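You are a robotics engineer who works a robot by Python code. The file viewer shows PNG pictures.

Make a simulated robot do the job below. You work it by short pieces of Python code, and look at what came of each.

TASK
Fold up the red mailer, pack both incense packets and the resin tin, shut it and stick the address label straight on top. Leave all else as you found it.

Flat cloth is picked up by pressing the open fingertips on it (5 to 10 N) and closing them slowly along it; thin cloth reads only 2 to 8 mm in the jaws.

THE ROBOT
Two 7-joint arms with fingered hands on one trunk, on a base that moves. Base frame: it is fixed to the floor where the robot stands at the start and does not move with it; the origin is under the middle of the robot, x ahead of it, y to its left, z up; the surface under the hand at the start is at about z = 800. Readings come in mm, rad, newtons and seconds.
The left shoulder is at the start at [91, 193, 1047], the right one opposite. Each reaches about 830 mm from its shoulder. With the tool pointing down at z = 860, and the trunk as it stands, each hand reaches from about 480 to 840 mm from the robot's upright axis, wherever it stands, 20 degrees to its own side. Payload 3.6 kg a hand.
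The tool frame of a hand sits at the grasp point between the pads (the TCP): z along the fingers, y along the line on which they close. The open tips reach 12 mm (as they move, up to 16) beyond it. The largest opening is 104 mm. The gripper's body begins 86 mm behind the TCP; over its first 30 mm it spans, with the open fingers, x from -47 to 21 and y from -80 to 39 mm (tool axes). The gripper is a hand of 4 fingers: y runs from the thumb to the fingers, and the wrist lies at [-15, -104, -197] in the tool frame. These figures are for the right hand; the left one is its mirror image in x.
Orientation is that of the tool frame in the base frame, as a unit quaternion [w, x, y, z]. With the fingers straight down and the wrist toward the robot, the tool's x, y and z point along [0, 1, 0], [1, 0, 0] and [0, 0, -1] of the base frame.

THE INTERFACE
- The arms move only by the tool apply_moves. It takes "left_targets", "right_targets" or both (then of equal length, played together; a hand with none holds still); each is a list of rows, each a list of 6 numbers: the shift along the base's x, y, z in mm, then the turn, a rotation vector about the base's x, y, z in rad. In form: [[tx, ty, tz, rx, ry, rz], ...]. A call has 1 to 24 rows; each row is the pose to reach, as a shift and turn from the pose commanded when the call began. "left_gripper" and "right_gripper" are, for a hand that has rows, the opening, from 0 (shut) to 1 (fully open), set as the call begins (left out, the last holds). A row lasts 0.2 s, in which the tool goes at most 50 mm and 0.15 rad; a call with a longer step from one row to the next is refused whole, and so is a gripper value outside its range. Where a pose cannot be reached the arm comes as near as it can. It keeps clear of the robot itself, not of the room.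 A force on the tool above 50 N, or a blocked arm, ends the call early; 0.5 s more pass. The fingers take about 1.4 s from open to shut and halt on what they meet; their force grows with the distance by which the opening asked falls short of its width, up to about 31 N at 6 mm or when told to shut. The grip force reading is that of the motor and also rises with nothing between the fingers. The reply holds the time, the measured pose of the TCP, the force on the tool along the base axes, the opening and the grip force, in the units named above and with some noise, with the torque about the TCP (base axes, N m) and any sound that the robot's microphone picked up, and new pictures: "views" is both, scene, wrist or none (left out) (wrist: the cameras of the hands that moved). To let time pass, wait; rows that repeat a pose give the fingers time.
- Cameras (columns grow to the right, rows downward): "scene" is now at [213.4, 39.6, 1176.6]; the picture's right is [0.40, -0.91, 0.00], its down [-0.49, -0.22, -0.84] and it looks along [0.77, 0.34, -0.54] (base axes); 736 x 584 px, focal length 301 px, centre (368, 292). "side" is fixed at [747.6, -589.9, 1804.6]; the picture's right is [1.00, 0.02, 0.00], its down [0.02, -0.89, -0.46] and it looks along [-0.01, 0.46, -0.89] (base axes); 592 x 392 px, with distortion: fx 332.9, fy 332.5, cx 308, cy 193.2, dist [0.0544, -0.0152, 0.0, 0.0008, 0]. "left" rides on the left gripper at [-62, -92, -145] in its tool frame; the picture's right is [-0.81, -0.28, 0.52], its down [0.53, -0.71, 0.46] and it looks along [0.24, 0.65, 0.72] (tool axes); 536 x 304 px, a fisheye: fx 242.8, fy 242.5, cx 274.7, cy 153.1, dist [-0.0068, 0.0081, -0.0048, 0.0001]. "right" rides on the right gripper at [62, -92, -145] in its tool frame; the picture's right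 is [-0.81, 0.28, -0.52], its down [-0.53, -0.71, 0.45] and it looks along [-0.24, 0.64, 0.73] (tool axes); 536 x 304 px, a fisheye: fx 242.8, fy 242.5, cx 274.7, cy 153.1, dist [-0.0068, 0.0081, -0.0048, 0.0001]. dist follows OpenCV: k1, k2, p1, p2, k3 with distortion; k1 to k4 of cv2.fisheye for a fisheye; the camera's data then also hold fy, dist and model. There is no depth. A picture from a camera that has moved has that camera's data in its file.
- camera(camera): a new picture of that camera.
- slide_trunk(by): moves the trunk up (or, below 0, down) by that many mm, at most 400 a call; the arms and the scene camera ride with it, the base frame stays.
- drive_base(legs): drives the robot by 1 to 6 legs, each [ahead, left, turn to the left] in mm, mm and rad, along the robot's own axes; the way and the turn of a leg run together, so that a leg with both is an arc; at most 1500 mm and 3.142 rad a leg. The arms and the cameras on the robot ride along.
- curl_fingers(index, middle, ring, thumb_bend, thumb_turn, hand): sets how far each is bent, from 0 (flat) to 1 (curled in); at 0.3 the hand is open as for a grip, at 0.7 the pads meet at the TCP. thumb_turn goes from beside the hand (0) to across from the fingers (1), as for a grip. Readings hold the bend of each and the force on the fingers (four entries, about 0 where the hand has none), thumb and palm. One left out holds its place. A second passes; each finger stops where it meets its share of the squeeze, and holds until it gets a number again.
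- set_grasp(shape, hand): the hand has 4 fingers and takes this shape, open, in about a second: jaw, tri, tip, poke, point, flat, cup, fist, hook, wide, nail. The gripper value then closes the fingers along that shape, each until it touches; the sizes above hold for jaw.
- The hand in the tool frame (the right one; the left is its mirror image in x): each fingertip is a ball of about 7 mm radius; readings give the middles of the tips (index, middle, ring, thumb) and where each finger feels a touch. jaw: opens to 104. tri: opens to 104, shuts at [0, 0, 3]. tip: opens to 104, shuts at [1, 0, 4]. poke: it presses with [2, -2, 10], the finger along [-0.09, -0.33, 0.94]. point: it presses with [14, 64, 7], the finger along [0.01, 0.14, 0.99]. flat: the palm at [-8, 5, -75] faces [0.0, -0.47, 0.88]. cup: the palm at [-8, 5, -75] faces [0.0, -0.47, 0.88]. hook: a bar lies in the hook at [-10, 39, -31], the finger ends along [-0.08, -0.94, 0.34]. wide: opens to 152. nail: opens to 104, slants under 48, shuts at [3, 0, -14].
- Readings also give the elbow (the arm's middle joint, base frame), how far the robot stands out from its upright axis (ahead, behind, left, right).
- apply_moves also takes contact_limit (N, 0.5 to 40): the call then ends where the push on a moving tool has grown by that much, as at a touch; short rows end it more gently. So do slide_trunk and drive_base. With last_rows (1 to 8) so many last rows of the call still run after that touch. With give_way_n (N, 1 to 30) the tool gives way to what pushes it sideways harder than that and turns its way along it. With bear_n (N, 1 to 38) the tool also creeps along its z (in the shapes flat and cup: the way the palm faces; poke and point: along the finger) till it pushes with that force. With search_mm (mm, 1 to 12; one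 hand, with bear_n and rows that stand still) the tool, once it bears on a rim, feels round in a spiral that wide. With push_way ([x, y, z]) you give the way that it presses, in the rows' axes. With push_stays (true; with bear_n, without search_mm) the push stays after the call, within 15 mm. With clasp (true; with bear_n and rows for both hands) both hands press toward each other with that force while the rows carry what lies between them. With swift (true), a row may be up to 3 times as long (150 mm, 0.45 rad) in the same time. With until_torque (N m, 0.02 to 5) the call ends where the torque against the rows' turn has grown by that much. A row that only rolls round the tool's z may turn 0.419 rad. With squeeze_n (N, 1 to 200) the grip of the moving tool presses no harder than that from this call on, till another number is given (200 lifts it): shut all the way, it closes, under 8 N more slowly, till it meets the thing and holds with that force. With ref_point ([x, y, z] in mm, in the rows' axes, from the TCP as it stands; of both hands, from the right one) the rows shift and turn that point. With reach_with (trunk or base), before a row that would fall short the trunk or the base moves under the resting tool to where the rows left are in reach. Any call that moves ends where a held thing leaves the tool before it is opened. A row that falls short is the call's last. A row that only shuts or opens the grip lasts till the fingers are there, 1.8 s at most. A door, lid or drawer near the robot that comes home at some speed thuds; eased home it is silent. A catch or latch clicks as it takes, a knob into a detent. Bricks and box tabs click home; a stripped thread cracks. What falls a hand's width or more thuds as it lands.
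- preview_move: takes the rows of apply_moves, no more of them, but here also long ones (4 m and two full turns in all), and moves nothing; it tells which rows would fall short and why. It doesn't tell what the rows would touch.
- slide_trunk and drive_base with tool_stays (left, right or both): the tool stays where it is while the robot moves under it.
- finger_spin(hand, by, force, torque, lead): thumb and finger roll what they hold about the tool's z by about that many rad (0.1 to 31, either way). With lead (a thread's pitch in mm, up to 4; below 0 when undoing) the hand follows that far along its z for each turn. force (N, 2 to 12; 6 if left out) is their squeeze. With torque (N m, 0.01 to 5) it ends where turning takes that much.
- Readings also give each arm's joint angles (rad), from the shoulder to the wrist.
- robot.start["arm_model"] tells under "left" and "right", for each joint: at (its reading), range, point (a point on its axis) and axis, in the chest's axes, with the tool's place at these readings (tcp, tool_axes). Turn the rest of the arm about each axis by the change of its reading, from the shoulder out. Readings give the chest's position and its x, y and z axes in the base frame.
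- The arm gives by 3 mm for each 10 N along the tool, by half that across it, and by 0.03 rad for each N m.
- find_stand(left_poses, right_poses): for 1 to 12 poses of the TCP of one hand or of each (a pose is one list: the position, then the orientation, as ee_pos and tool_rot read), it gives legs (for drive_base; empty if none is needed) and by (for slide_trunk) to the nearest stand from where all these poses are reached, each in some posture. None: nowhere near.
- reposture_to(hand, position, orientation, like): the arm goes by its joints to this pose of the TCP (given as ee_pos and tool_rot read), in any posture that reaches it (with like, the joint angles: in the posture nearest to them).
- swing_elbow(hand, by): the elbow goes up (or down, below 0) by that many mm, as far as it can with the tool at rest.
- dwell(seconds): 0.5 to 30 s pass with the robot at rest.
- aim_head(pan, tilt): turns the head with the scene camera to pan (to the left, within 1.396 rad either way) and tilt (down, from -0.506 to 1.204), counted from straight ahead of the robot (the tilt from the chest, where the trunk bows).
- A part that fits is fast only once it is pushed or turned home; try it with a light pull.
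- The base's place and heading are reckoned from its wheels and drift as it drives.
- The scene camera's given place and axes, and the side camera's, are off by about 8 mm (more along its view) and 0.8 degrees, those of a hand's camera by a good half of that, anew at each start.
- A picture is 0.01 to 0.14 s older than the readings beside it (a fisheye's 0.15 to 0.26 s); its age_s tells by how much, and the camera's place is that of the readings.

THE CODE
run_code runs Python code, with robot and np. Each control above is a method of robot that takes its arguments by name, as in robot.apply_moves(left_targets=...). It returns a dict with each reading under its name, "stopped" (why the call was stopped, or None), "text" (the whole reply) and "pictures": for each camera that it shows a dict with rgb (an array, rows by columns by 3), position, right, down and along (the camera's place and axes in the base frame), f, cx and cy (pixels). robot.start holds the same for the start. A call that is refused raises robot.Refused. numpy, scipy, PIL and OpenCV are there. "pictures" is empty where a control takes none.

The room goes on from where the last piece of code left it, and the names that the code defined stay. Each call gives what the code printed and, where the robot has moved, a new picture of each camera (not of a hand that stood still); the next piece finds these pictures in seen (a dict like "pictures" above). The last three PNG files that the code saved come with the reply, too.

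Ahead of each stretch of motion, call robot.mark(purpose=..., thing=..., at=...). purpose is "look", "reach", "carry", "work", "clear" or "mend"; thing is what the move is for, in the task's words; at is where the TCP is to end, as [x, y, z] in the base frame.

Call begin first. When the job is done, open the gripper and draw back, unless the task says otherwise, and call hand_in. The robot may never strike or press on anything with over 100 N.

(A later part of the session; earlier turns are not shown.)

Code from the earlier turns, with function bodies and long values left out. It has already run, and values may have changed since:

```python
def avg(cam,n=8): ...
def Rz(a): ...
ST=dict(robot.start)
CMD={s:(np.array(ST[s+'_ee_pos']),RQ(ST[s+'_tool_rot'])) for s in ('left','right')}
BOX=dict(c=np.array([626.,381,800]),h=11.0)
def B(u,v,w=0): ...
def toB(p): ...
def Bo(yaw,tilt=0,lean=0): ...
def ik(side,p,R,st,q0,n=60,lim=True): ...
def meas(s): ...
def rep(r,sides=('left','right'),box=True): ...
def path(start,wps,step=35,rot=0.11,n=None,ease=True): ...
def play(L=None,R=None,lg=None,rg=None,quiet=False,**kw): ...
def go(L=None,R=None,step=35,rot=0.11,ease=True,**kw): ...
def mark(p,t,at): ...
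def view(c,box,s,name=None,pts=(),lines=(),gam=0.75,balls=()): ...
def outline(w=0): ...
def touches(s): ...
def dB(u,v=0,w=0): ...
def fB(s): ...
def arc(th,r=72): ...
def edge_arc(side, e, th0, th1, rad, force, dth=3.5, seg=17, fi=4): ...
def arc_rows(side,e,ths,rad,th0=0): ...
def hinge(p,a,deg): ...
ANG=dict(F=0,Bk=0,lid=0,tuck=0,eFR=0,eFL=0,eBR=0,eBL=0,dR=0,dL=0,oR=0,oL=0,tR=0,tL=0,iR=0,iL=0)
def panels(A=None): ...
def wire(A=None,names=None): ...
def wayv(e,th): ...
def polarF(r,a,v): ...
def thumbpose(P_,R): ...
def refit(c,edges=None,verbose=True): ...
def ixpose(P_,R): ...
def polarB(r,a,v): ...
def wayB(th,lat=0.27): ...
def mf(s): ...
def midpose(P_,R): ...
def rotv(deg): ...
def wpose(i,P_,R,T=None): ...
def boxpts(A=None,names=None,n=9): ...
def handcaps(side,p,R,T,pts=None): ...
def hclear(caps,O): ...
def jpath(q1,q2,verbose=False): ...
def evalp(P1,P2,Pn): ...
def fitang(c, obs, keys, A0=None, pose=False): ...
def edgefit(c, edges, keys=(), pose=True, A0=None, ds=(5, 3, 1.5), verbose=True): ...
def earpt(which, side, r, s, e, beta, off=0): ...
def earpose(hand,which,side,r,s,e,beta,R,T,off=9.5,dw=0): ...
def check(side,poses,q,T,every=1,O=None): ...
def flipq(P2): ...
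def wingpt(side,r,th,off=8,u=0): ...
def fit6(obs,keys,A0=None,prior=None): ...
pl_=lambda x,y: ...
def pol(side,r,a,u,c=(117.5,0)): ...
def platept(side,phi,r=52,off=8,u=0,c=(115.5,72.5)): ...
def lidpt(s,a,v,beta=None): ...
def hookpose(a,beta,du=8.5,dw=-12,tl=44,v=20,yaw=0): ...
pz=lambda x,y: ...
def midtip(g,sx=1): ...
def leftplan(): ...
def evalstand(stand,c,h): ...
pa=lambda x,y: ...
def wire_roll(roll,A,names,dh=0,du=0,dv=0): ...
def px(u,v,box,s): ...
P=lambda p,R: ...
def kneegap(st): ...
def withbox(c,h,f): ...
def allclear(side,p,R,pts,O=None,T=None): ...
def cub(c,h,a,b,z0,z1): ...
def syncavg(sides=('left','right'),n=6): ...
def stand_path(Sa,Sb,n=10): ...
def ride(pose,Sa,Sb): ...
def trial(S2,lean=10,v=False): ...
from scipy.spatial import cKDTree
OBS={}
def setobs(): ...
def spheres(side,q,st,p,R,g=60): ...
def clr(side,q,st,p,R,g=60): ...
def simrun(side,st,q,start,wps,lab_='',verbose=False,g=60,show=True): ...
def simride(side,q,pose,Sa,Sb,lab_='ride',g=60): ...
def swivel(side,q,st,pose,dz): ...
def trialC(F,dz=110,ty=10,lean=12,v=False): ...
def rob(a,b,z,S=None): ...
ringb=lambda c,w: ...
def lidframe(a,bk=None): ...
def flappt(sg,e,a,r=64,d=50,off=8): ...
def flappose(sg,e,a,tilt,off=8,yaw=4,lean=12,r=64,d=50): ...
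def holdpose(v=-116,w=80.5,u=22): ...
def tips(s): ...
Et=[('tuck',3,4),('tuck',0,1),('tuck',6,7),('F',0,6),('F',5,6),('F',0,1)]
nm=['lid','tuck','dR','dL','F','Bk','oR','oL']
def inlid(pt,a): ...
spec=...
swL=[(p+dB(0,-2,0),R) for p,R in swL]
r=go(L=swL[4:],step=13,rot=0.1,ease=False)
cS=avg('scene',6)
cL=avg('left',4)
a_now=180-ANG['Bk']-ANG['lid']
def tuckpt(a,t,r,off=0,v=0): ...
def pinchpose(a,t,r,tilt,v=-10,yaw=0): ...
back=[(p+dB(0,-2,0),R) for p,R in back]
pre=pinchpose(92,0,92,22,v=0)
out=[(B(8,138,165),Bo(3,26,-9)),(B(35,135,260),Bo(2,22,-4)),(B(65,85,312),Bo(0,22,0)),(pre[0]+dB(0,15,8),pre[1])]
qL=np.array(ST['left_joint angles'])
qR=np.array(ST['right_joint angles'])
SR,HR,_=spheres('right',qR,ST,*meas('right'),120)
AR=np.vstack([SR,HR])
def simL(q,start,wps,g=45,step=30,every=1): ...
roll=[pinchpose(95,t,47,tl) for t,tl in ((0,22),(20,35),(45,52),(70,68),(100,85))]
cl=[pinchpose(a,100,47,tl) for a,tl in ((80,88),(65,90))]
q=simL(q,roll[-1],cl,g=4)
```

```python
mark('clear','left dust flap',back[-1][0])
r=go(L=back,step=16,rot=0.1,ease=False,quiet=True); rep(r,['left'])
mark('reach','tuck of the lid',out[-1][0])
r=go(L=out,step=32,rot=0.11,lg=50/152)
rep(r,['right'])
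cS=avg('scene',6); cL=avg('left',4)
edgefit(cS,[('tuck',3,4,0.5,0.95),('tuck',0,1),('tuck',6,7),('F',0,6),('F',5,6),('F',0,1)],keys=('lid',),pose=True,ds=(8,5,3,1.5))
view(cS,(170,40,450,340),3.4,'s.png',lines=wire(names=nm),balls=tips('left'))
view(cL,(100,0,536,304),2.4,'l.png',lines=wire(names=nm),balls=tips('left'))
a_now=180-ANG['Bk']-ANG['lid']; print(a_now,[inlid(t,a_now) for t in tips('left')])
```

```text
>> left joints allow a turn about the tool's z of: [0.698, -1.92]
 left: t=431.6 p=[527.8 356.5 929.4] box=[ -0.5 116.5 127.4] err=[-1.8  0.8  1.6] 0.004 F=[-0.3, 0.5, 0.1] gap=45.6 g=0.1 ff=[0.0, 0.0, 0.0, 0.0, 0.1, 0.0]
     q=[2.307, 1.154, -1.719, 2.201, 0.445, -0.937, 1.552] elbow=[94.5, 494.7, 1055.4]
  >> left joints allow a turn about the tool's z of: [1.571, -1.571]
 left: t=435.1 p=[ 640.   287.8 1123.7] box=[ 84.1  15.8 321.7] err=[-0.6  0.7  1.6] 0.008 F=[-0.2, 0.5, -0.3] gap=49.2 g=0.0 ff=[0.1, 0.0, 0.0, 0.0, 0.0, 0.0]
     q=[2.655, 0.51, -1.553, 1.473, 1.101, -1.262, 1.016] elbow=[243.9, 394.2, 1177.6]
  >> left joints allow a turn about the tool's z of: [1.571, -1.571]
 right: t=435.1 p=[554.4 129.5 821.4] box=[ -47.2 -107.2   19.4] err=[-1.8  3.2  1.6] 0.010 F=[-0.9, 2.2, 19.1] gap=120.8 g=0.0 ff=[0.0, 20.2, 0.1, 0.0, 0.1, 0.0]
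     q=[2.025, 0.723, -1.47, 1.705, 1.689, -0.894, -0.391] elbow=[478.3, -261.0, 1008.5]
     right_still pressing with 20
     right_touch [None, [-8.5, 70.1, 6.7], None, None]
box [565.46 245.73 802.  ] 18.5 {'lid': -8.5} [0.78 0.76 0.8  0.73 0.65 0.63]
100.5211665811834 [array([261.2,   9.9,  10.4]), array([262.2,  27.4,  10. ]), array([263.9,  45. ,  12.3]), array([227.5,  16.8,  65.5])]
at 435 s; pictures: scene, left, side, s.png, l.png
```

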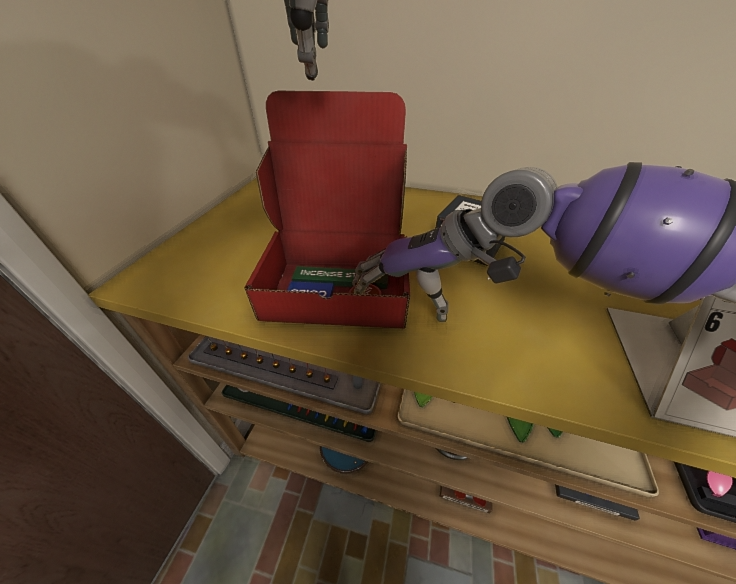

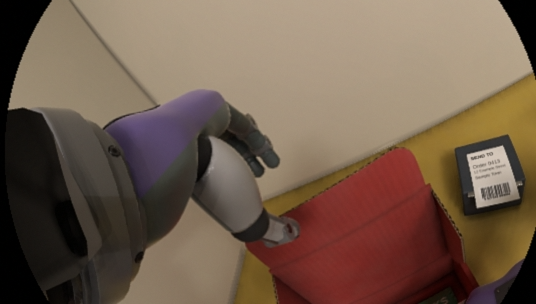

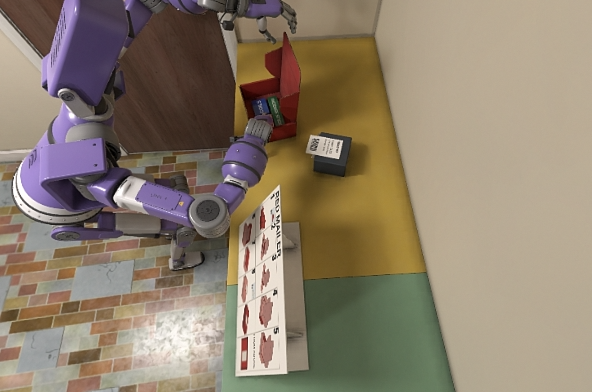

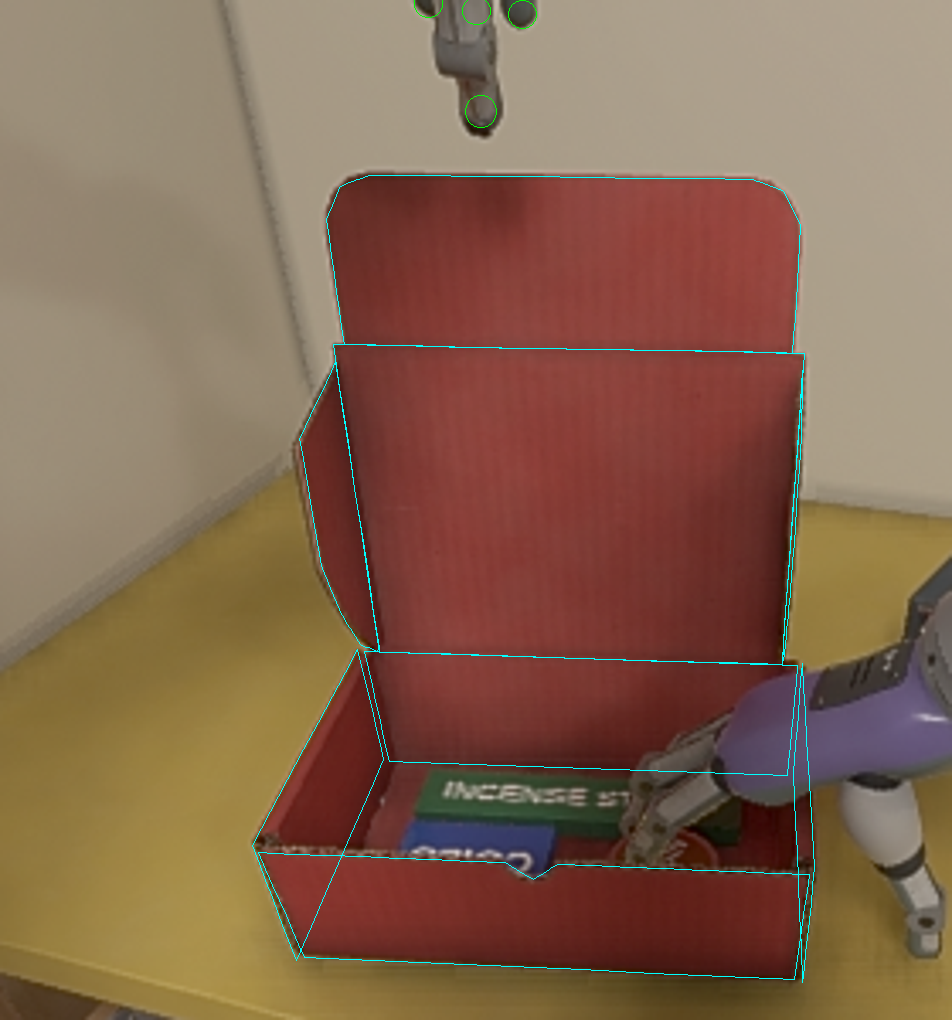

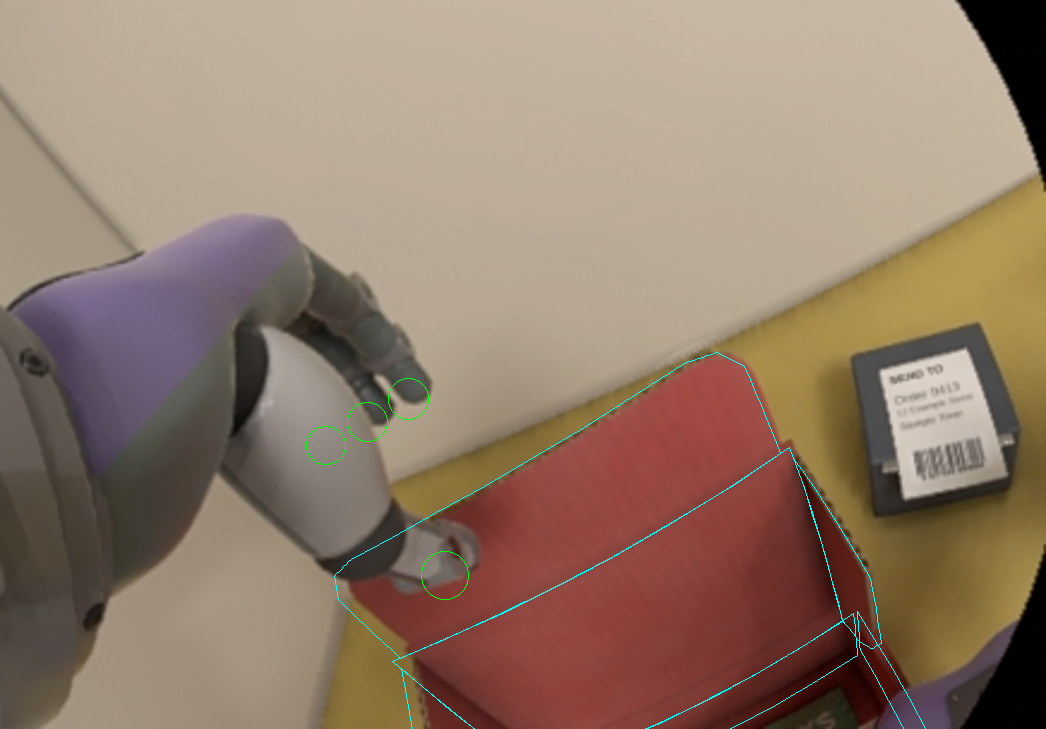

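```python
A0=a_now
pp0=pinchpose(A0,4,46,22,v=-10)
mid=(pp0[0]+dB(-3,6,30),pp0[1])
mark('reach','tuck of the lid',pp0[0])
r=go(L=[mid,pp0],step=22,rot=0.1)
print([inlid(t,A0) for t in tips('left')])
mark('work','fold the tuck in',pinchpose(A0,100,46,76)[0])
r=play(L=[pp0,pp0,pinchpose(A0,7,46,23),pinchpose(A0,12,46,26),pinchpose(A0,20,46,31),pinchpose(A0,28,46,36)],lg=0,squeeze_n=20)
rep(r,['right'])
cS=avg('scene',6); cL=avg('left',4)
ANG['tuck']=28
edgefit(cS,[('tuck',3,4,0.05,0.35),('tuck',0,1),('tuck',6,7),('dL',5,6),('F',0,6),('F',5,6),('F',0,1)],keys=('lid','tuck'),pose=False,ds=(8,5,3,1.5))
view(cS,(170,40,450,340),3.4,'s.png',lines=wire(names=nm),balls=tips('left'))
view(cL,(100,0,536,304),2.4,'l.png',lines=wire(names=nm),balls=tips('left'))
```

```text
>> left joints allow a turn about the tool's z of: [1.571, -1.396]
 left: t=436.3 p=[ 669.6  270.7 1066.8] box=[106.7  -9.4 264.8] err=[-1.5  0.2  1.4] 0.008 F=[0.6, -0.2, 0.3] gap=49.2 g=0.1 ff=[0.0, 0.0, 0.0, 0.0, 0.1, 0.1]
     q=[2.571, 0.449, -1.613, 1.45, 1.004, -1.19, 1.11] elbow=[268.7, 384.4, 1155.9]
[array([209.4, -15.7, -22.2]), array([210.4,   1.8, -22.7]), array([212.1,  19.4, -20.3]), array([175.7,  -8.8,  32.8])]
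  >> left joints allow a turn about the tool's z of: [0.873, -2.094]
 left: t=439.5 p=[ 648.8  264.4 1067.3] box=[ 85.   -8.7 265.3] err=[-3.5  0.1  4.1] 0.005 F=[-0.8, 0.7, 4.5] gap=0.5 g=19.9 ff=[9.2, 6.3, 4.6, 0.1, 20.1, 0.0]
     q=[2.536, 0.564, -1.641, 1.763, 0.649, -1.206, 1.384] elbow=[247.8, 410.0, 1136.4]
     left_touch [[-5.1, 0.3, 0.0], [8.7, -1.1, 2.0], [28.5, 1.1, -2.0], [0.3, -7.0, 4.8]]
  >> left joints allow a turn about the tool's z of: [0.873, -2.094]
 right: t=439.5 p=[555.5 128.6 821.1] box=[ -46.6 -107.9   19.1] err=[-0.7  2.3  1.3] 0.010 F=[-1.2, 0.5, 20.5] gap=120.8 g=0.1 ff=[0.1, 20.3, 0.0, 0.1, 0.0, 0.0]
     q=[2.028, 0.724, -1.468, 1.707, 1.689, -0.897, -0.386] elbow=[476.5, -261.4, 1011.7]
     right_still pressing with 20
     right_touch [None, [-8.0, 70.8, 7.0], None, None]
box [565.46 245.73 802.  ] 18.5 {'lid': -6.1, 'tuck': 14.4} [0.73 0.77 0.78 0.56 0.73 0.64 0.63]
at 440 s; pictures: scene, left, side, s.png, l.png
```

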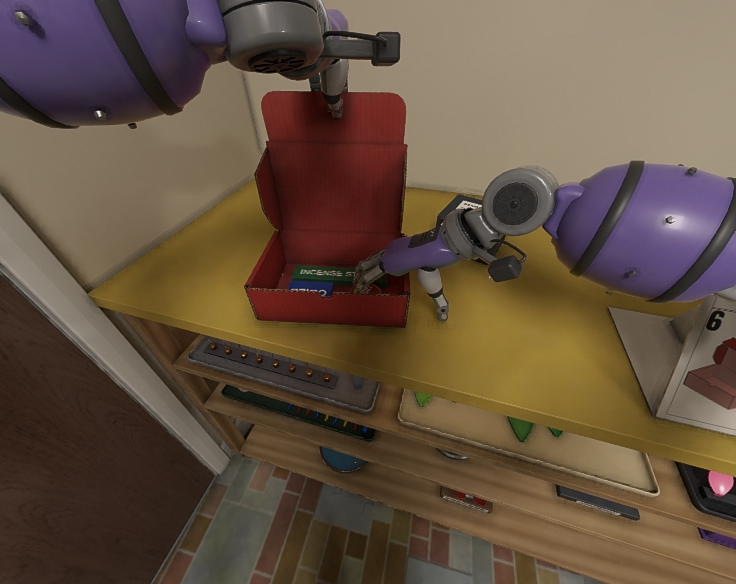

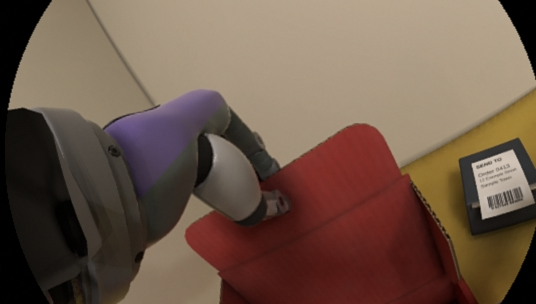

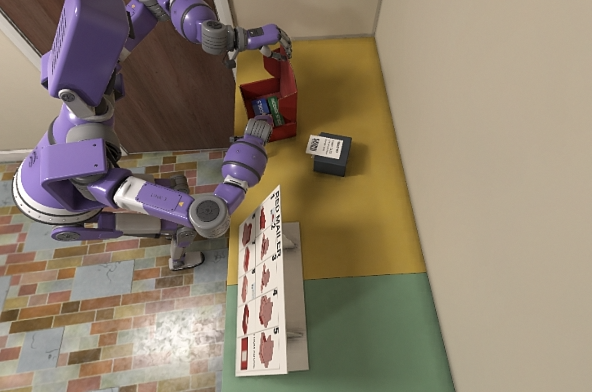

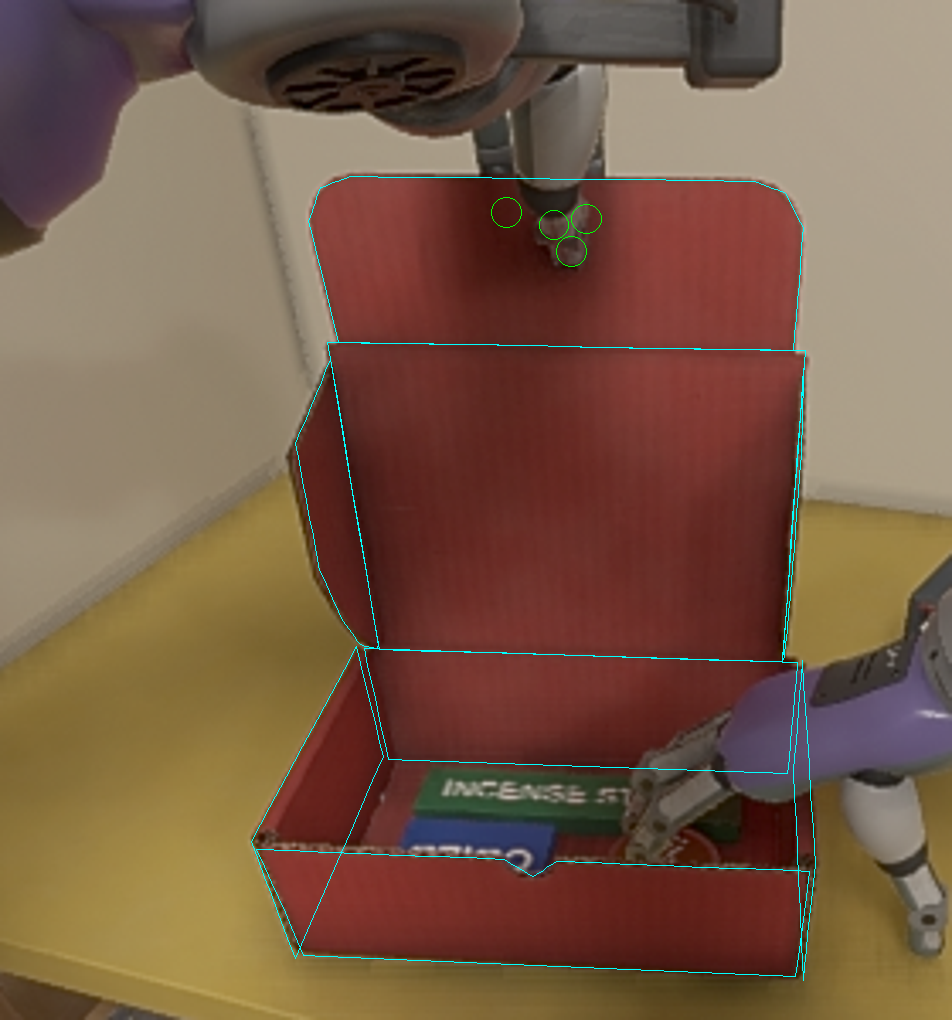

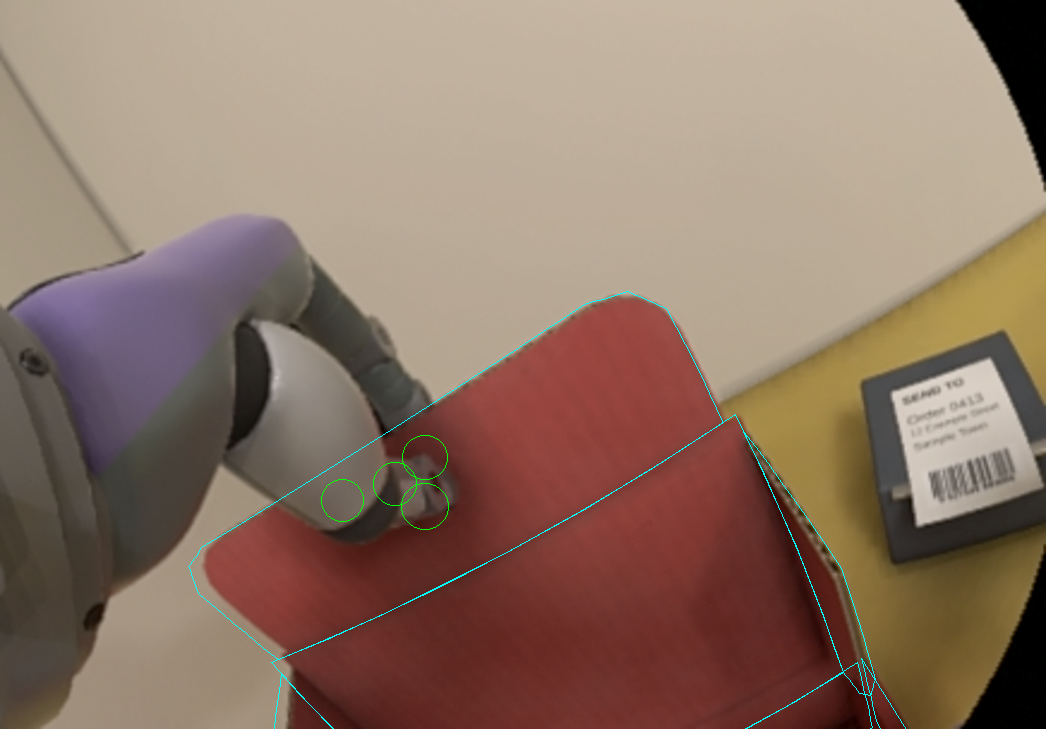

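```python
r=go(L=[pinchpose(99.5,45,47,50),pinchpose(99,65,47,62)],step=10,rot=0.09,ease=False)
rep(r,['right'])
cS=avg('scene',6); cL=avg('left',4)
ANG['tuck']=60
edgefit(cL,[('tuck',3,4,0.03,0.3),('tuck',0,1),('tuck',6,7),('tuck',1,2),('tuck',2,3)],keys=('lid','tuck'),pose=False,ds=(12,8,5,3,1.5))
view(cS,(170,40,450,340),3.4,'s.png',lines=wire(names=nm),balls=tips('left'))
view(cL,(100,0,536,304),2.4,'l.png',lines=wire(names=nm),balls=tips('left'))
```

```text
>> left joints allow a turn about the tool's z of: [1.396, -0.873]
 left: t=441.2 p=[ 620.2  253.9 1051.5] box=[ 54.5  -9.6 249.5] err=[-3.7 -0.8  6.4] 0.007 F=[-1.4, -0.7, 7.8] gap=0.0 g=20.2 ff=[7.5, 10.5, 4.2, 0.1, 17.4, 0.0]
     q=[2.382, 0.634, -1.78, 2.061, -0.098, -1.407, 1.756] elbow=[243.9, 432.3, 1092.1]
     left_touch [[-4.3, -0.9, 0.4], [12.6, -1.9, 3.4], [28.2, -0.2, -0.8], [-0.6, -5.0, 3.3]]
  >> left joints allow a turn about the tool's z of: [1.396, -0.873]
 right: t=441.2 p=[555.6 129.1 821.2] box=[ -46.4 -107.5   19.2] err=[-0.6  2.8  1.4] 0.010 F=[0.2, 2.6, 19.5] gap=120.8 g=0.1 ff=[0.1, 19.4, 0.0, 0.0, 0.0, 0.1]
     q=[2.028, 0.721, -1.468, 1.705, 1.688, -0.895, -0.384] elbow=[477.3, -257.7, 1009.7]
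     right_still pressing with 20
     right_touch [None, [-7.2, 69.5, 6.8], None, None]
box [565.46 245.73 802.  ] 18.5 {'lid': -7.8, 'tuck': 49.1} [0.63 0.05 0.49 0.11 0.64]
at 441 s; pictures: scene, left, side, s.png, l.png
```

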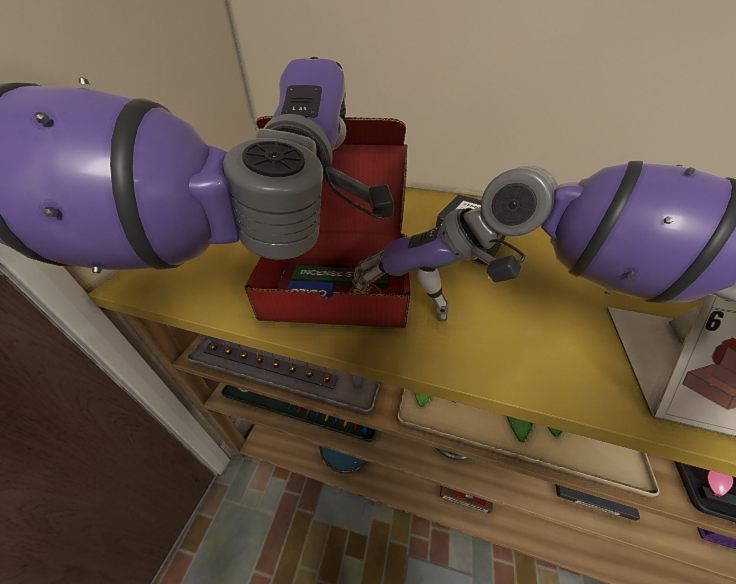

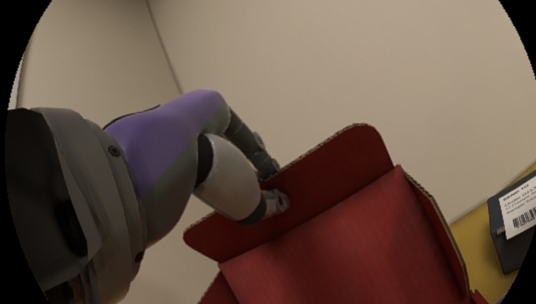

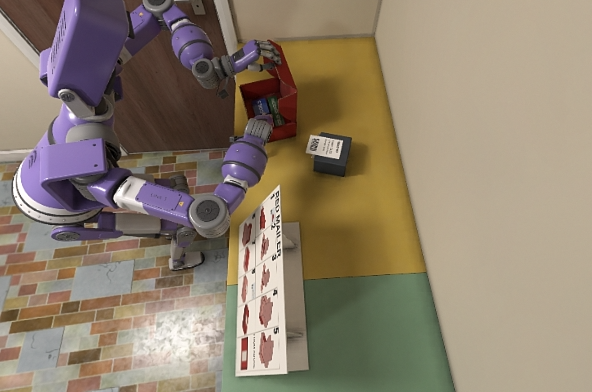

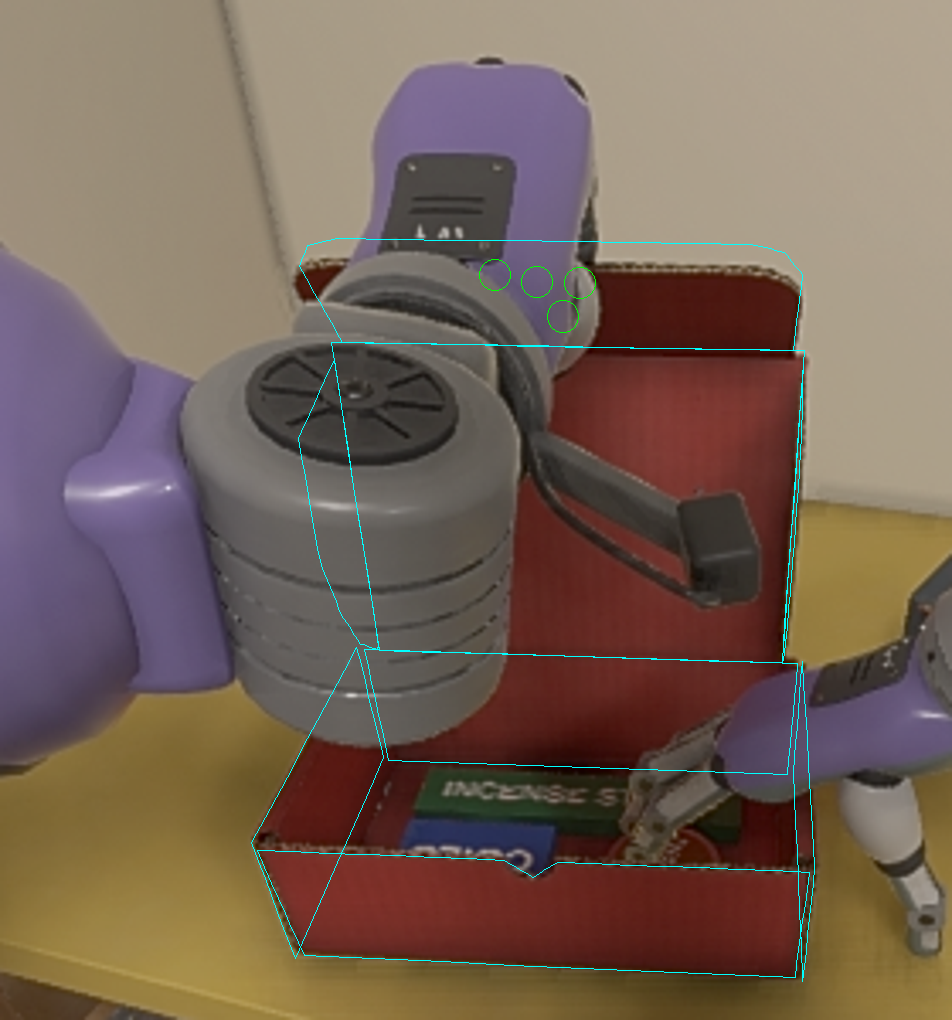

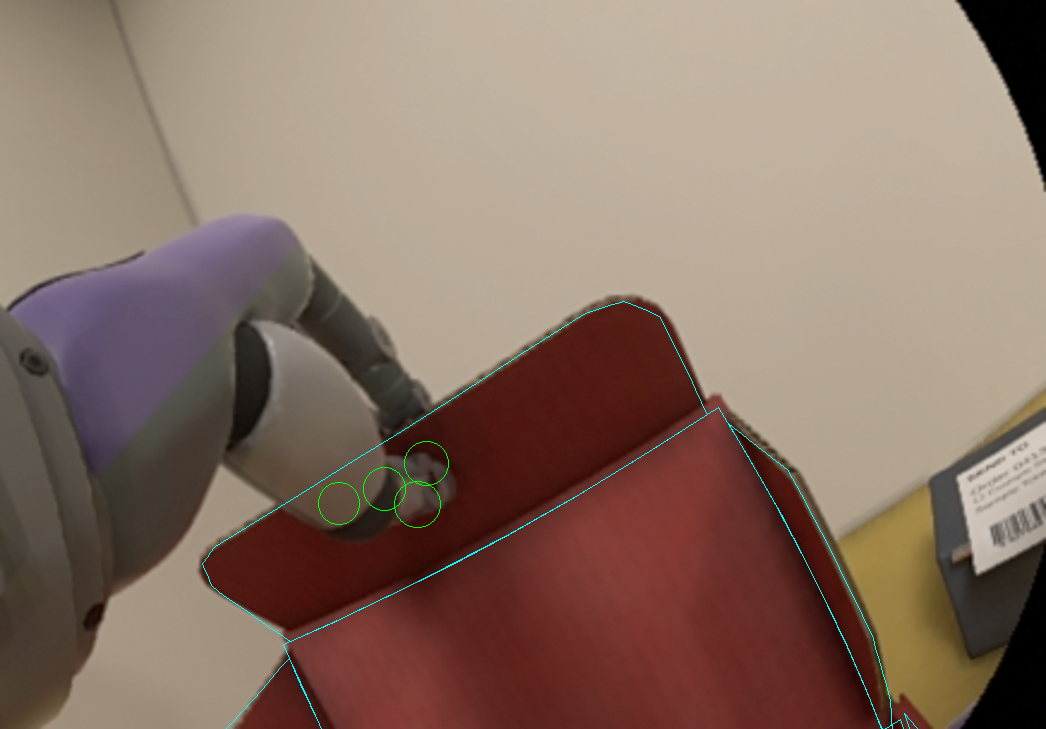

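```python
def fitlt(c,E=None,pose=False,ds=(8,5,3,1.5)):
    edgefit(c,E or [('tuck',3,4,0.03,0.3),('tuck',0,1),('tuck',1,2),('tuck',2,3),('lid',0,1,0.3,0.95)],keys=('lid','tuck'),pose=pose,ds=ds)
    return 180-ANG['Bk']-ANG['lid'],ANG['tuck']
def moments(a):
    p,R=meas('left'); F=np.array(ST.get('left_mean force',ST['left_contact_force']) if False else ST['left_contact_force']); T=np.array(ST['left_wrist_torque']); vv=dB(0,1,0)
    H,l,n=lidframe(a)
    out=[(T+np.cross((p-B(*q))/1000,F))@vv for q in (H+146*l,H)]
    print('F box',(Rz(BOX['h']).T@F).round(1),'T',T,'moment tuck, lid',np.round(out,3))
ANG['tuck']=57; a_now,t_now=fitlt(cS); moments(a_now)
r=go(L=[pinchpose(98.5,84,47,71),pinchpose(98,103,47,78)],step=10,rot=0.09,ease=False)
rep(r,['right'])
cS=avg('scene',6); cL=avg('left',4); cD=avg('side',6)
ANG['tuck']=97; ANG['lid']=-6
moments(98)
view(cS,(170,40,450,340),3.4,'s.png',lines=wire(names=nm),balls=tips('left'))
view(cL,(100,0,536,304),2.4,'l.png',lines=wire(names=nm),balls=tips('left'))
view(cD,(190,10,330,150),7,'sd.png')
```

```text
box [565.46 245.73 802.  ] 18.5 {'lid': -9.3, 'tuck': 61.4} [0.81 0.84 0.8  0.78 0.7 ]
F box [-1.5 -0.2  7.8] T [ 0.16  0.07 -0.1 ] moment tuck, lid [ 0.36 -0.08]
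  >> left joints allow a turn about the tool's z of: [1.571, -2.793]
 left: t=442.6 p=[ 611.1  250.6 1018.8] box=[ 44.8  -9.9 216.8] err=[-2.6 -0.7  4.6] 0.009 F=[-1.8, 1.8, 6.6] gap=0.1 g=19.6 ff=[8.1, 11.7, 1.5, 0.0, 15.6, 0.0]
     q=[2.229, 0.599, -1.92, 2.025, -0.586, -1.564, 1.92] elbow=[251.5, 427.1, 1043.9]
     left_touch [[-5.7, -2.0, 3.1], [11.3, -2.5, 5.1], [27.4, -3.6, -0.6], [-0.3, -5.7, 0.9]]
  >> left joints allow a turn about the tool's z of: [1.571, -2.793]
 right: t=442.6 p=[555.5 128.8 821.4] box=[ -46.6 -107.7   19.4] err=[-0.7  2.5  1.6] 0.010 F=[0.1, 1.0, 19.1] gap=120.1 g=0.1 ff=[0.1, 20.2, 0.0, 0.0, 0.0, 0.1]
     q=[2.03, 0.723, -1.466, 1.709, 1.688, -0.897, -0.384] elbow=[477.0, -264.1, 1009.6]
     right_still pressing with 20
     right_touch [None, [-8.0, 69.8, 6.9], None, None]
F box [-1.1  2.3  6.6] T [ 0.15 -0.05 -0.02] moment tuck, lid [ 0.25 -0.04]
at 443 s; pictures: scene, left, side, s.png, l.png, sd.png
```

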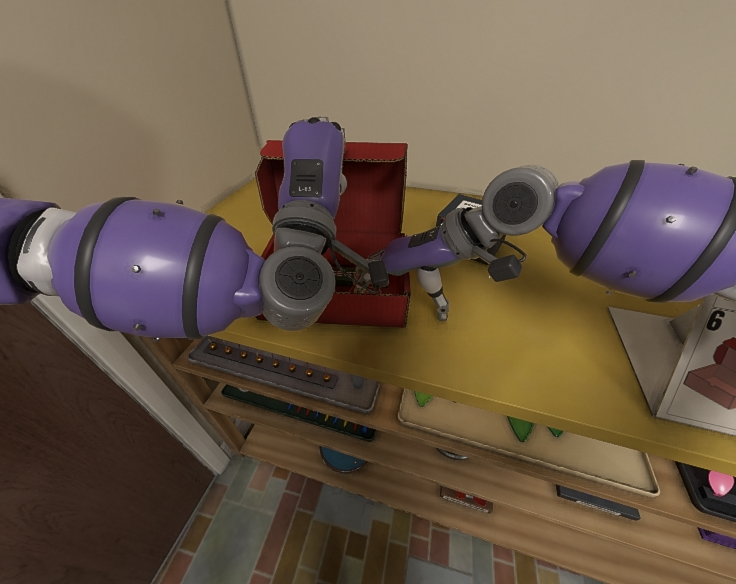

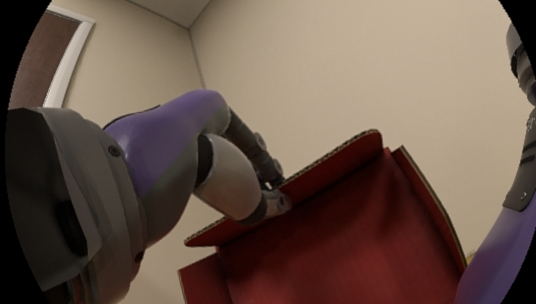

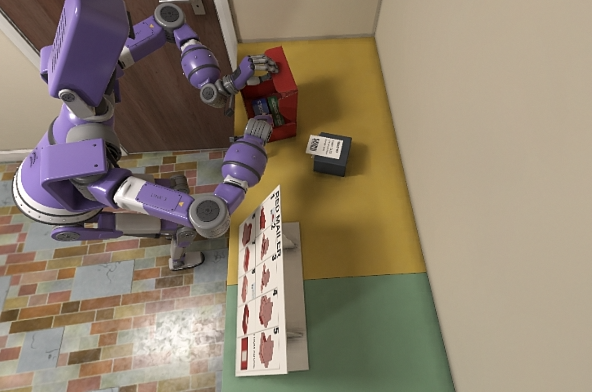

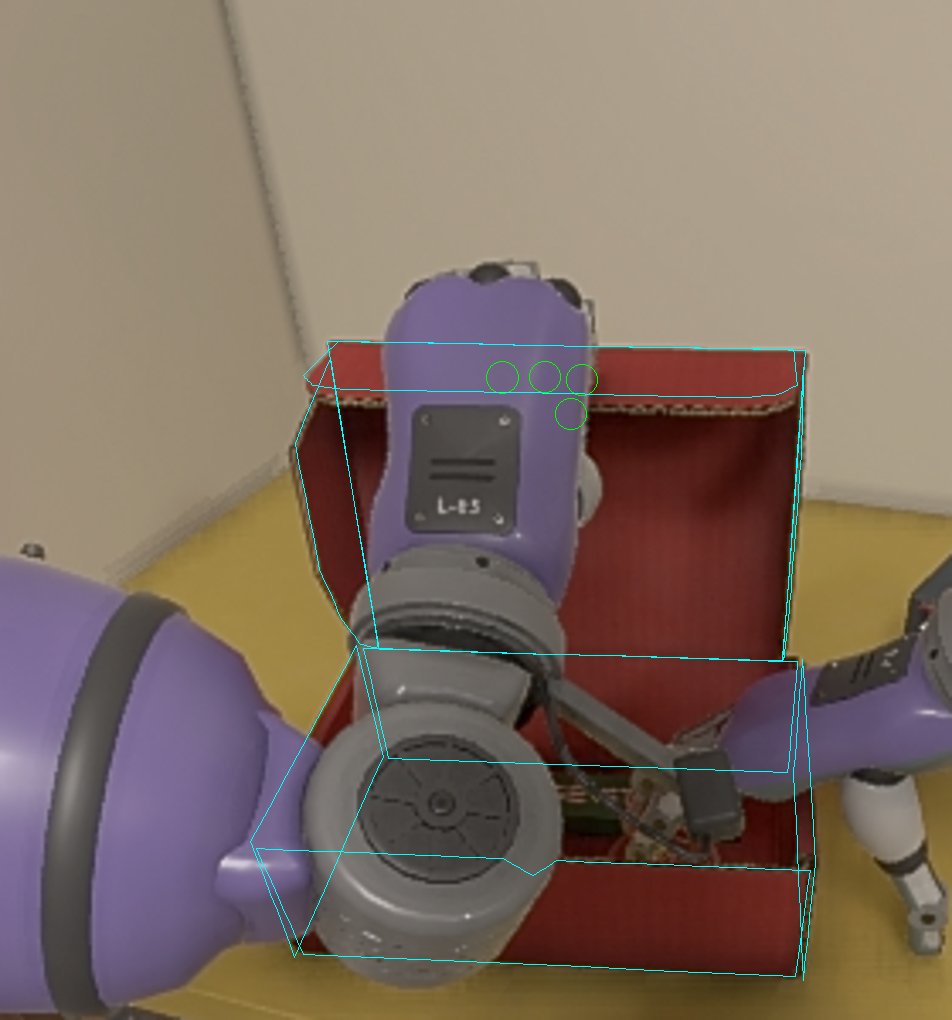

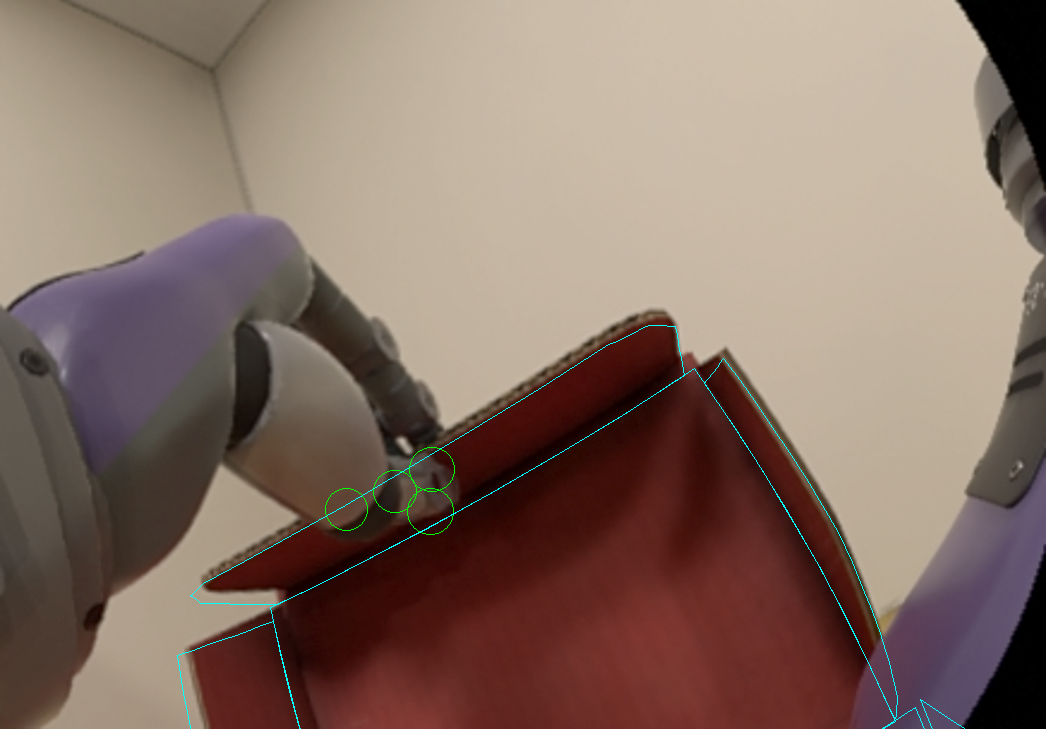

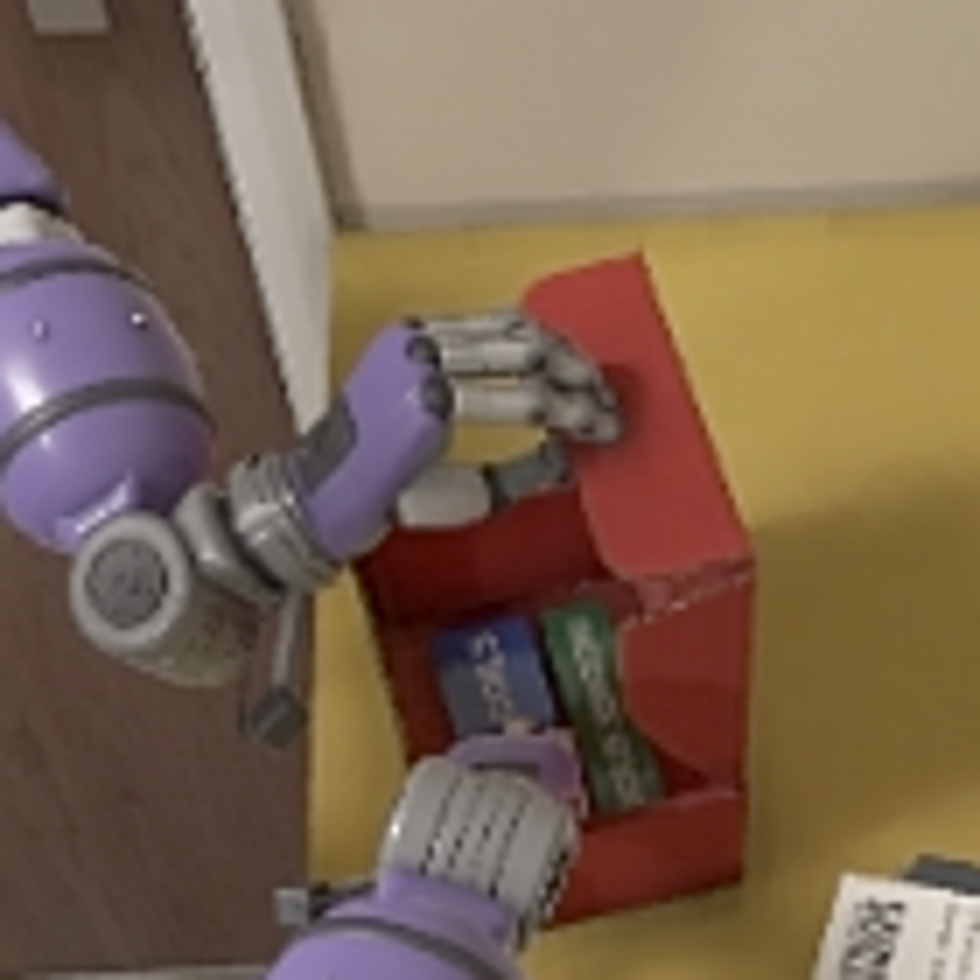

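```python
ANG['tuck']=102; a_now,t_now=fitlt(cS,[('tuck',3,4,0.03,0.3),('tuck',2,3),('lid',1,2,0.05,0.3),('lid',0,1,0.3,0.95)],ds=(4,3,1.5)); print(a_now,t_now)
keep=dict(ANG)
ANG.update(lid=180-88-72,tuck=100); setobs()
qR=np.array(ST['right_joint angles']); qL=np.array(ST['left_joint angles'])
res=[]
for yaw in (75,82,90,97):
  for tl in (15,25,35,45):
    for ln in (-10,0,10):
      for vv in (-65,-50,-35):
        R=Bo(yaw,tl,ln); g=10; p=B(86,vv,52)-R@np.array([6,g/2+7,4.])
        q=qR.copy()
        for k in range(3): q,pts,ok=ik('right',p,R,ST,q)
        c=clr('right',q,ST,p,R,g)[0]
        sw=np.linalg.norm(pts[5]-pts[1])
        if ok: res.append((yaw,tl,ln,vv,round(sw),c['card'],c['blk'],c['armbox'],c['handbox'],c['tab'],c['lim']))
for r_ in res:
    if r_[8]>=-2 and r_[6]>8 and r_[5]>20: print(r_)
print(len(res))
ANG.update(keep); setobs()
```

```text
box [565.46 245.73 802.  ] 18.5 {'lid': -4.2, 'tuck': 100.9} [0.57 0.52 0.83 0.7 ]
96.15212293171014 100.93657878957069
(75, 15, 0, -65, 566, 59, 42, 36, -2, 126, 76)
(75, 15, 10, -65, 600, 101, 32, 51, 0, 127, 36)
(75, 25, 0, -65, 561, 36, 37, 52, -1, 100, 74)
(75, 25, 10, -65, 595, 71, 27, 63, 1, 104, 48)
(82, 15, -10, -65, 552, 51, 42, 29, -1, 121, 81)
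(82, 15, 0, -65, 586, 79, 33, 42, 2, 132, 63)
(82, 15, 0, -50, 588, 92, 43, 29, -1, 132, 61)
(82, 25, 0, -65, 584, 57, 27, 57, 2, 109, 66)
(82, 25, 0, -50, 584, 68, 36, 43, -2, 109, 66)
(82, 35, 0, -65, 585, 45, 11, 70, 1, 80, 56)
(82, 35, 0, -50, 585, 55, 13, 55, -2, 80, 57)
(90, 15, -10, -65, 574, 67, 32, 36, -2, 126, 72)
(90, 15, -10, -50, 576, 77, 42, 23, -2, 126, 69)
(90, 25, -10, -65, 575, 49, 25, 54, -1, 104, 70)
(90, 25, -10, -50, 576, 60, 35, 39, -2, 104, 71)
(97, 25, -10, -65, 598, 83, 17, 59, -2, 111, 41)
(97, 25, -10, -50, 599, 95, 28, 46, -1, 111, 39)
78
at 443 s; pictures: none, as the robot has not moved
```

```python
Rb_=Bo(82,22,0); pBk=B(86.5,-56,52)-Rb_@np.array([6,12,4.])
p0,R0_=meas('right')
lift=[(p0+dB(-2,-1,40),R0_),(p0+dB(-6,-8,84),R0_)]
wB=[(B(-40,-150,104),Bo(76,4,0)),(B(30,-160,110),Bo(78,10,0)),(B(92,-145,100),Bo(80,16,0)),(B(100,-105,72),Bo(82,20,0)),(pBk,Rb_)]
print(toB(pBk))
def both(L,R,qL,qR,gl,gr,angs=None,verbose=True):
    keep=dict(ANG)
    for i,(l,r_) in enumerate(zip(L,R)):
        if angs is not None: ANG.update(angs[i]); OBS['box']=cKDTree(boxpts(names=nm))
        g1=gl[i] if np.ndim(gl) else gl; g2=gr[i] if np.ndim(gr) else gr
        qL,pl,ok1=ik('left',*l,ST,qL); qR,pr,ok2=ik('right',*r_,ST,qR)
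        A1=np.vstack(spheres('left',qL,ST,*l,g1)[:2]); A2=np.vstack(spheres('right',qR,ST,*r_,g2)[:2])
        d=(np.linalg.norm(A1[:,None,:3]-A2[None,:,:3],axis=2)-A1[:,None,3]-A2[None,:,3]).min()
        c1=clr('left',qL,ST,*l,g1)[0]; c2=clr('right',qR,ST,*r_,g2)[0]
        if verbose: print(i,ok1,ok2,'arm',round(d),'L',toB(l[0]).round(0),[c1[k] for k in('hd','armbox','handbox','tab','lim')],'R',toB(r_[0]).round(0),[c2[k] for k in('card','blk','armbox','handbox','tab','lim')])
    ANG.update(keep); setobs(); return qL,qR
R1=path((p0,R0_),lift,step=25)
q1,q2=both([CMD['left']]*len(R1),R1,qL,qR,2,120)
R2=path(lift[-1],wB,step=25); n=len(R2); print(n)
aa=np.interp(np.arange(n),[0,3,n-4,n],[98,98,72,72]); tl=np.interp(aa,[72,98],[80,78])
L2=[pinchpose(a,103,47,t_) for a,t_ in zip(aa,tl)]
q1,q2=both(L2,R2,q1,q2,2,np.maximum(10,120-15*np.arange(1,n+1)+10),[dict(lid=92-a+2) for a in aa])
```

```text
[ 90.68 -69.34  51.21]
0 True True arm 35 L [ 48. -10. 212.] [117, 57, -1, 105, 45] R [ -47. -108.   37.] [41, 136, 69, 27, 134, 80]
1 True True arm 29 L [ 48. -10. 212.] [117, 57, -1, 105, 45] R [ -49. -109.   62.] [48, 152, 72, 25, 149, 79]
2 True True arm 16 L [ 48. -10. 212.] [117, 57, -1, 105, 45] R [ -51. -112.   87.] [54, 158, 81, 29, 160, 78]
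3 True True arm 6 L [ 48. -10. 212.] [117, 57, -1, 105, 45] R [ -53. -116.  103.] [59, 160, 91, 33, 167, 78]
13
0 True True arm 21 L [ 48. -10. 212.] [117, 57, -1, 105, 45] R [ -50. -133.  104.] [53, 149, 101, 25, 166, 80]
1 True True arm 34 L [ 48. -10. 212.] [117, 57, -1, 105, 45] R [ -44. -147.  104.] [43, 139, 108, 15, 165, 81]
2 True True arm 45 L [ 48. -10. 212.] [117, 57, -1, 105, 45] R [ -31. -153.  105.] [34, 126, 108, 4, 163, 82]
3 True True arm 58 L [ 48. -10. 212.] [117, 57, -1, 105, 45] R [ -10. -156.  107.] [25, 107, 108, -6, 159, 83]
4 True True arm 78 L [ 37. -10. 210.] [116, 58, -1, 105, 42] R [  16. -159.  109.] [18, 86, 108, -4, 157, 85]
5 True True arm 96 L [ 27. -10. 207.] [115, 59, -1, 104, 39] R [  42. -160.  110.] [17, 65, 109, 3, 154, 82]
6 True True arm 111 L [ 17. -10. 203.] [114, 60, -1, 103, 35] R [  73. -156.  106.] [19, 44, 106, 7, 152, 77]
7 True True arm 120 L [  7. -10. 198.] [113, 62, -1, 102, 32] R [  92. -146.  100.] [32, 35, 105, 20, 151, 71]
8 True True arm 118 L [ -2. -10. 192.] [113, 64, -2, 101, 29] R [  96. -128.   89.] [44, 34, 96, 13, 145, 63]
9 True True arm 116 L [-11. -10. 186.] [114, 66, -2, 99, 26] R [  99. -110.   75.] [58, 26, 86, 10, 138, 56]
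10 True True arm 111 L [-11. -10. 186.] [114, 66, -2, 99, 26] R [100. -95.  66.] [67, 21, 73, 10, 132, 53]
11 True True arm 104 L [-11. -10. 186.] [114, 66, -2, 99, 26] R [ 96. -82.  58.] [70, 24, 59, 6, 124, 58]
12 True True arm 95 L [-11. -10. 186.] [114, 66, -2, 99, 26] R [ 91. -69.  51.] [71, 33, 46, 0, 116, 65]
at 443 s; pictures: none, as the robot has not moved
```

```python
lift=[(p0+dB(-1,-12,42),R0_),(p0+dB(0,-36,84),Bo(72,3,2))]
R1=path((p0,R0_),lift,step=25)
q1,q2=both([CMD['left']]*len(R1),R1,qL,qR,2,120)
for u_,w_ in ((0,110),(40,115),(75,112)):
    best=[]
    for yaw in (45,55,65,75):
        for tl in (0,8):
            for ln in (0,8,16):
                for v_ in (-165,-155):
                    R=Bo(yaw,tl,ln); p=B(u_,v_,w_); q=q2.copy()
                    for k in range(2): q,pts,ok=ik('right',p,R,ST,q)
                    c=clr('right',q,ST,p,R,10)[0]
                    if ok: best.append((min(c['card']-25,c['handbox']*2,c['blk']),yaw,tl,ln,v_,c['card'],c['handbox'],c['blk'],c['lim']))
    print(u_,sorted(best)[::-1][:5])
```

```text
0 True True arm 37 L [ 48. -10. 212.] [117, 57, -1, 105, 45] R [ -47. -111.   34.] [39, 133, 70, 28, 131, 80]
1 True True arm 33 L [ 48. -10. 212.] [117, 57, -1, 105, 45] R [ -47. -117.   53.] [44, 143, 76, 23, 144, 79]
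2 True True arm 32 L [ 48. -10. 212.] [117, 57, -1, 105, 45] R [ -48. -125.   74.] [49, 149, 85, 23, 154, 80]
3 True True arm 28 L [ 48. -10. 212.] [117, 57, -1, 105, 45] R [ -47. -135.   92.] [50, 146, 95, 16, 162, 81]
4 True True arm 30 L [ 48. -10. 212.] [117, 57, -1, 105, 45] R [ -47. -144.  103.] [47, 145, 105, 13, 168, 79]
0 [(35, 45, 0, 0, -165, 60, 21, 83, 68), (30, 45, 8, 0, -155, 55, 16, 89, 72), (25, 65, 0, 0, -155, 50, 13, 91, 74), (25, 55, 0, 0, -165, 50, 19, 85, 71), (24, 45, 8, 0, -165, 49, 25, 84, 72)]
40 [(31, 45, 0, 0, -165, 56, 19, 56, 68), (26, 75, 0, 16, -165, 51, 16, 57, 48), (23, 55, 0, 0, -165, 48, 16, 57, 72), (22, 45, 8, 0, -155, 47, 13, 61, 73), (22, 45, 0, 8, -155, 47, 13, 58, 72)]
75 [(30, 65, 0, 16, -165, 65, 19, 30, 46), (28, 75, 0, 8, -165, 68, 14, 34, 53), (24, 45, 0, 0, -165, 49, 18, 34, 70), (23, 75, 0, 0, -165, 48, 13, 37, 69), (22, 65, 0, 8, -165, 47, 15, 32, 68)]
at 443 s; pictures: none, as the robot has not moved
```

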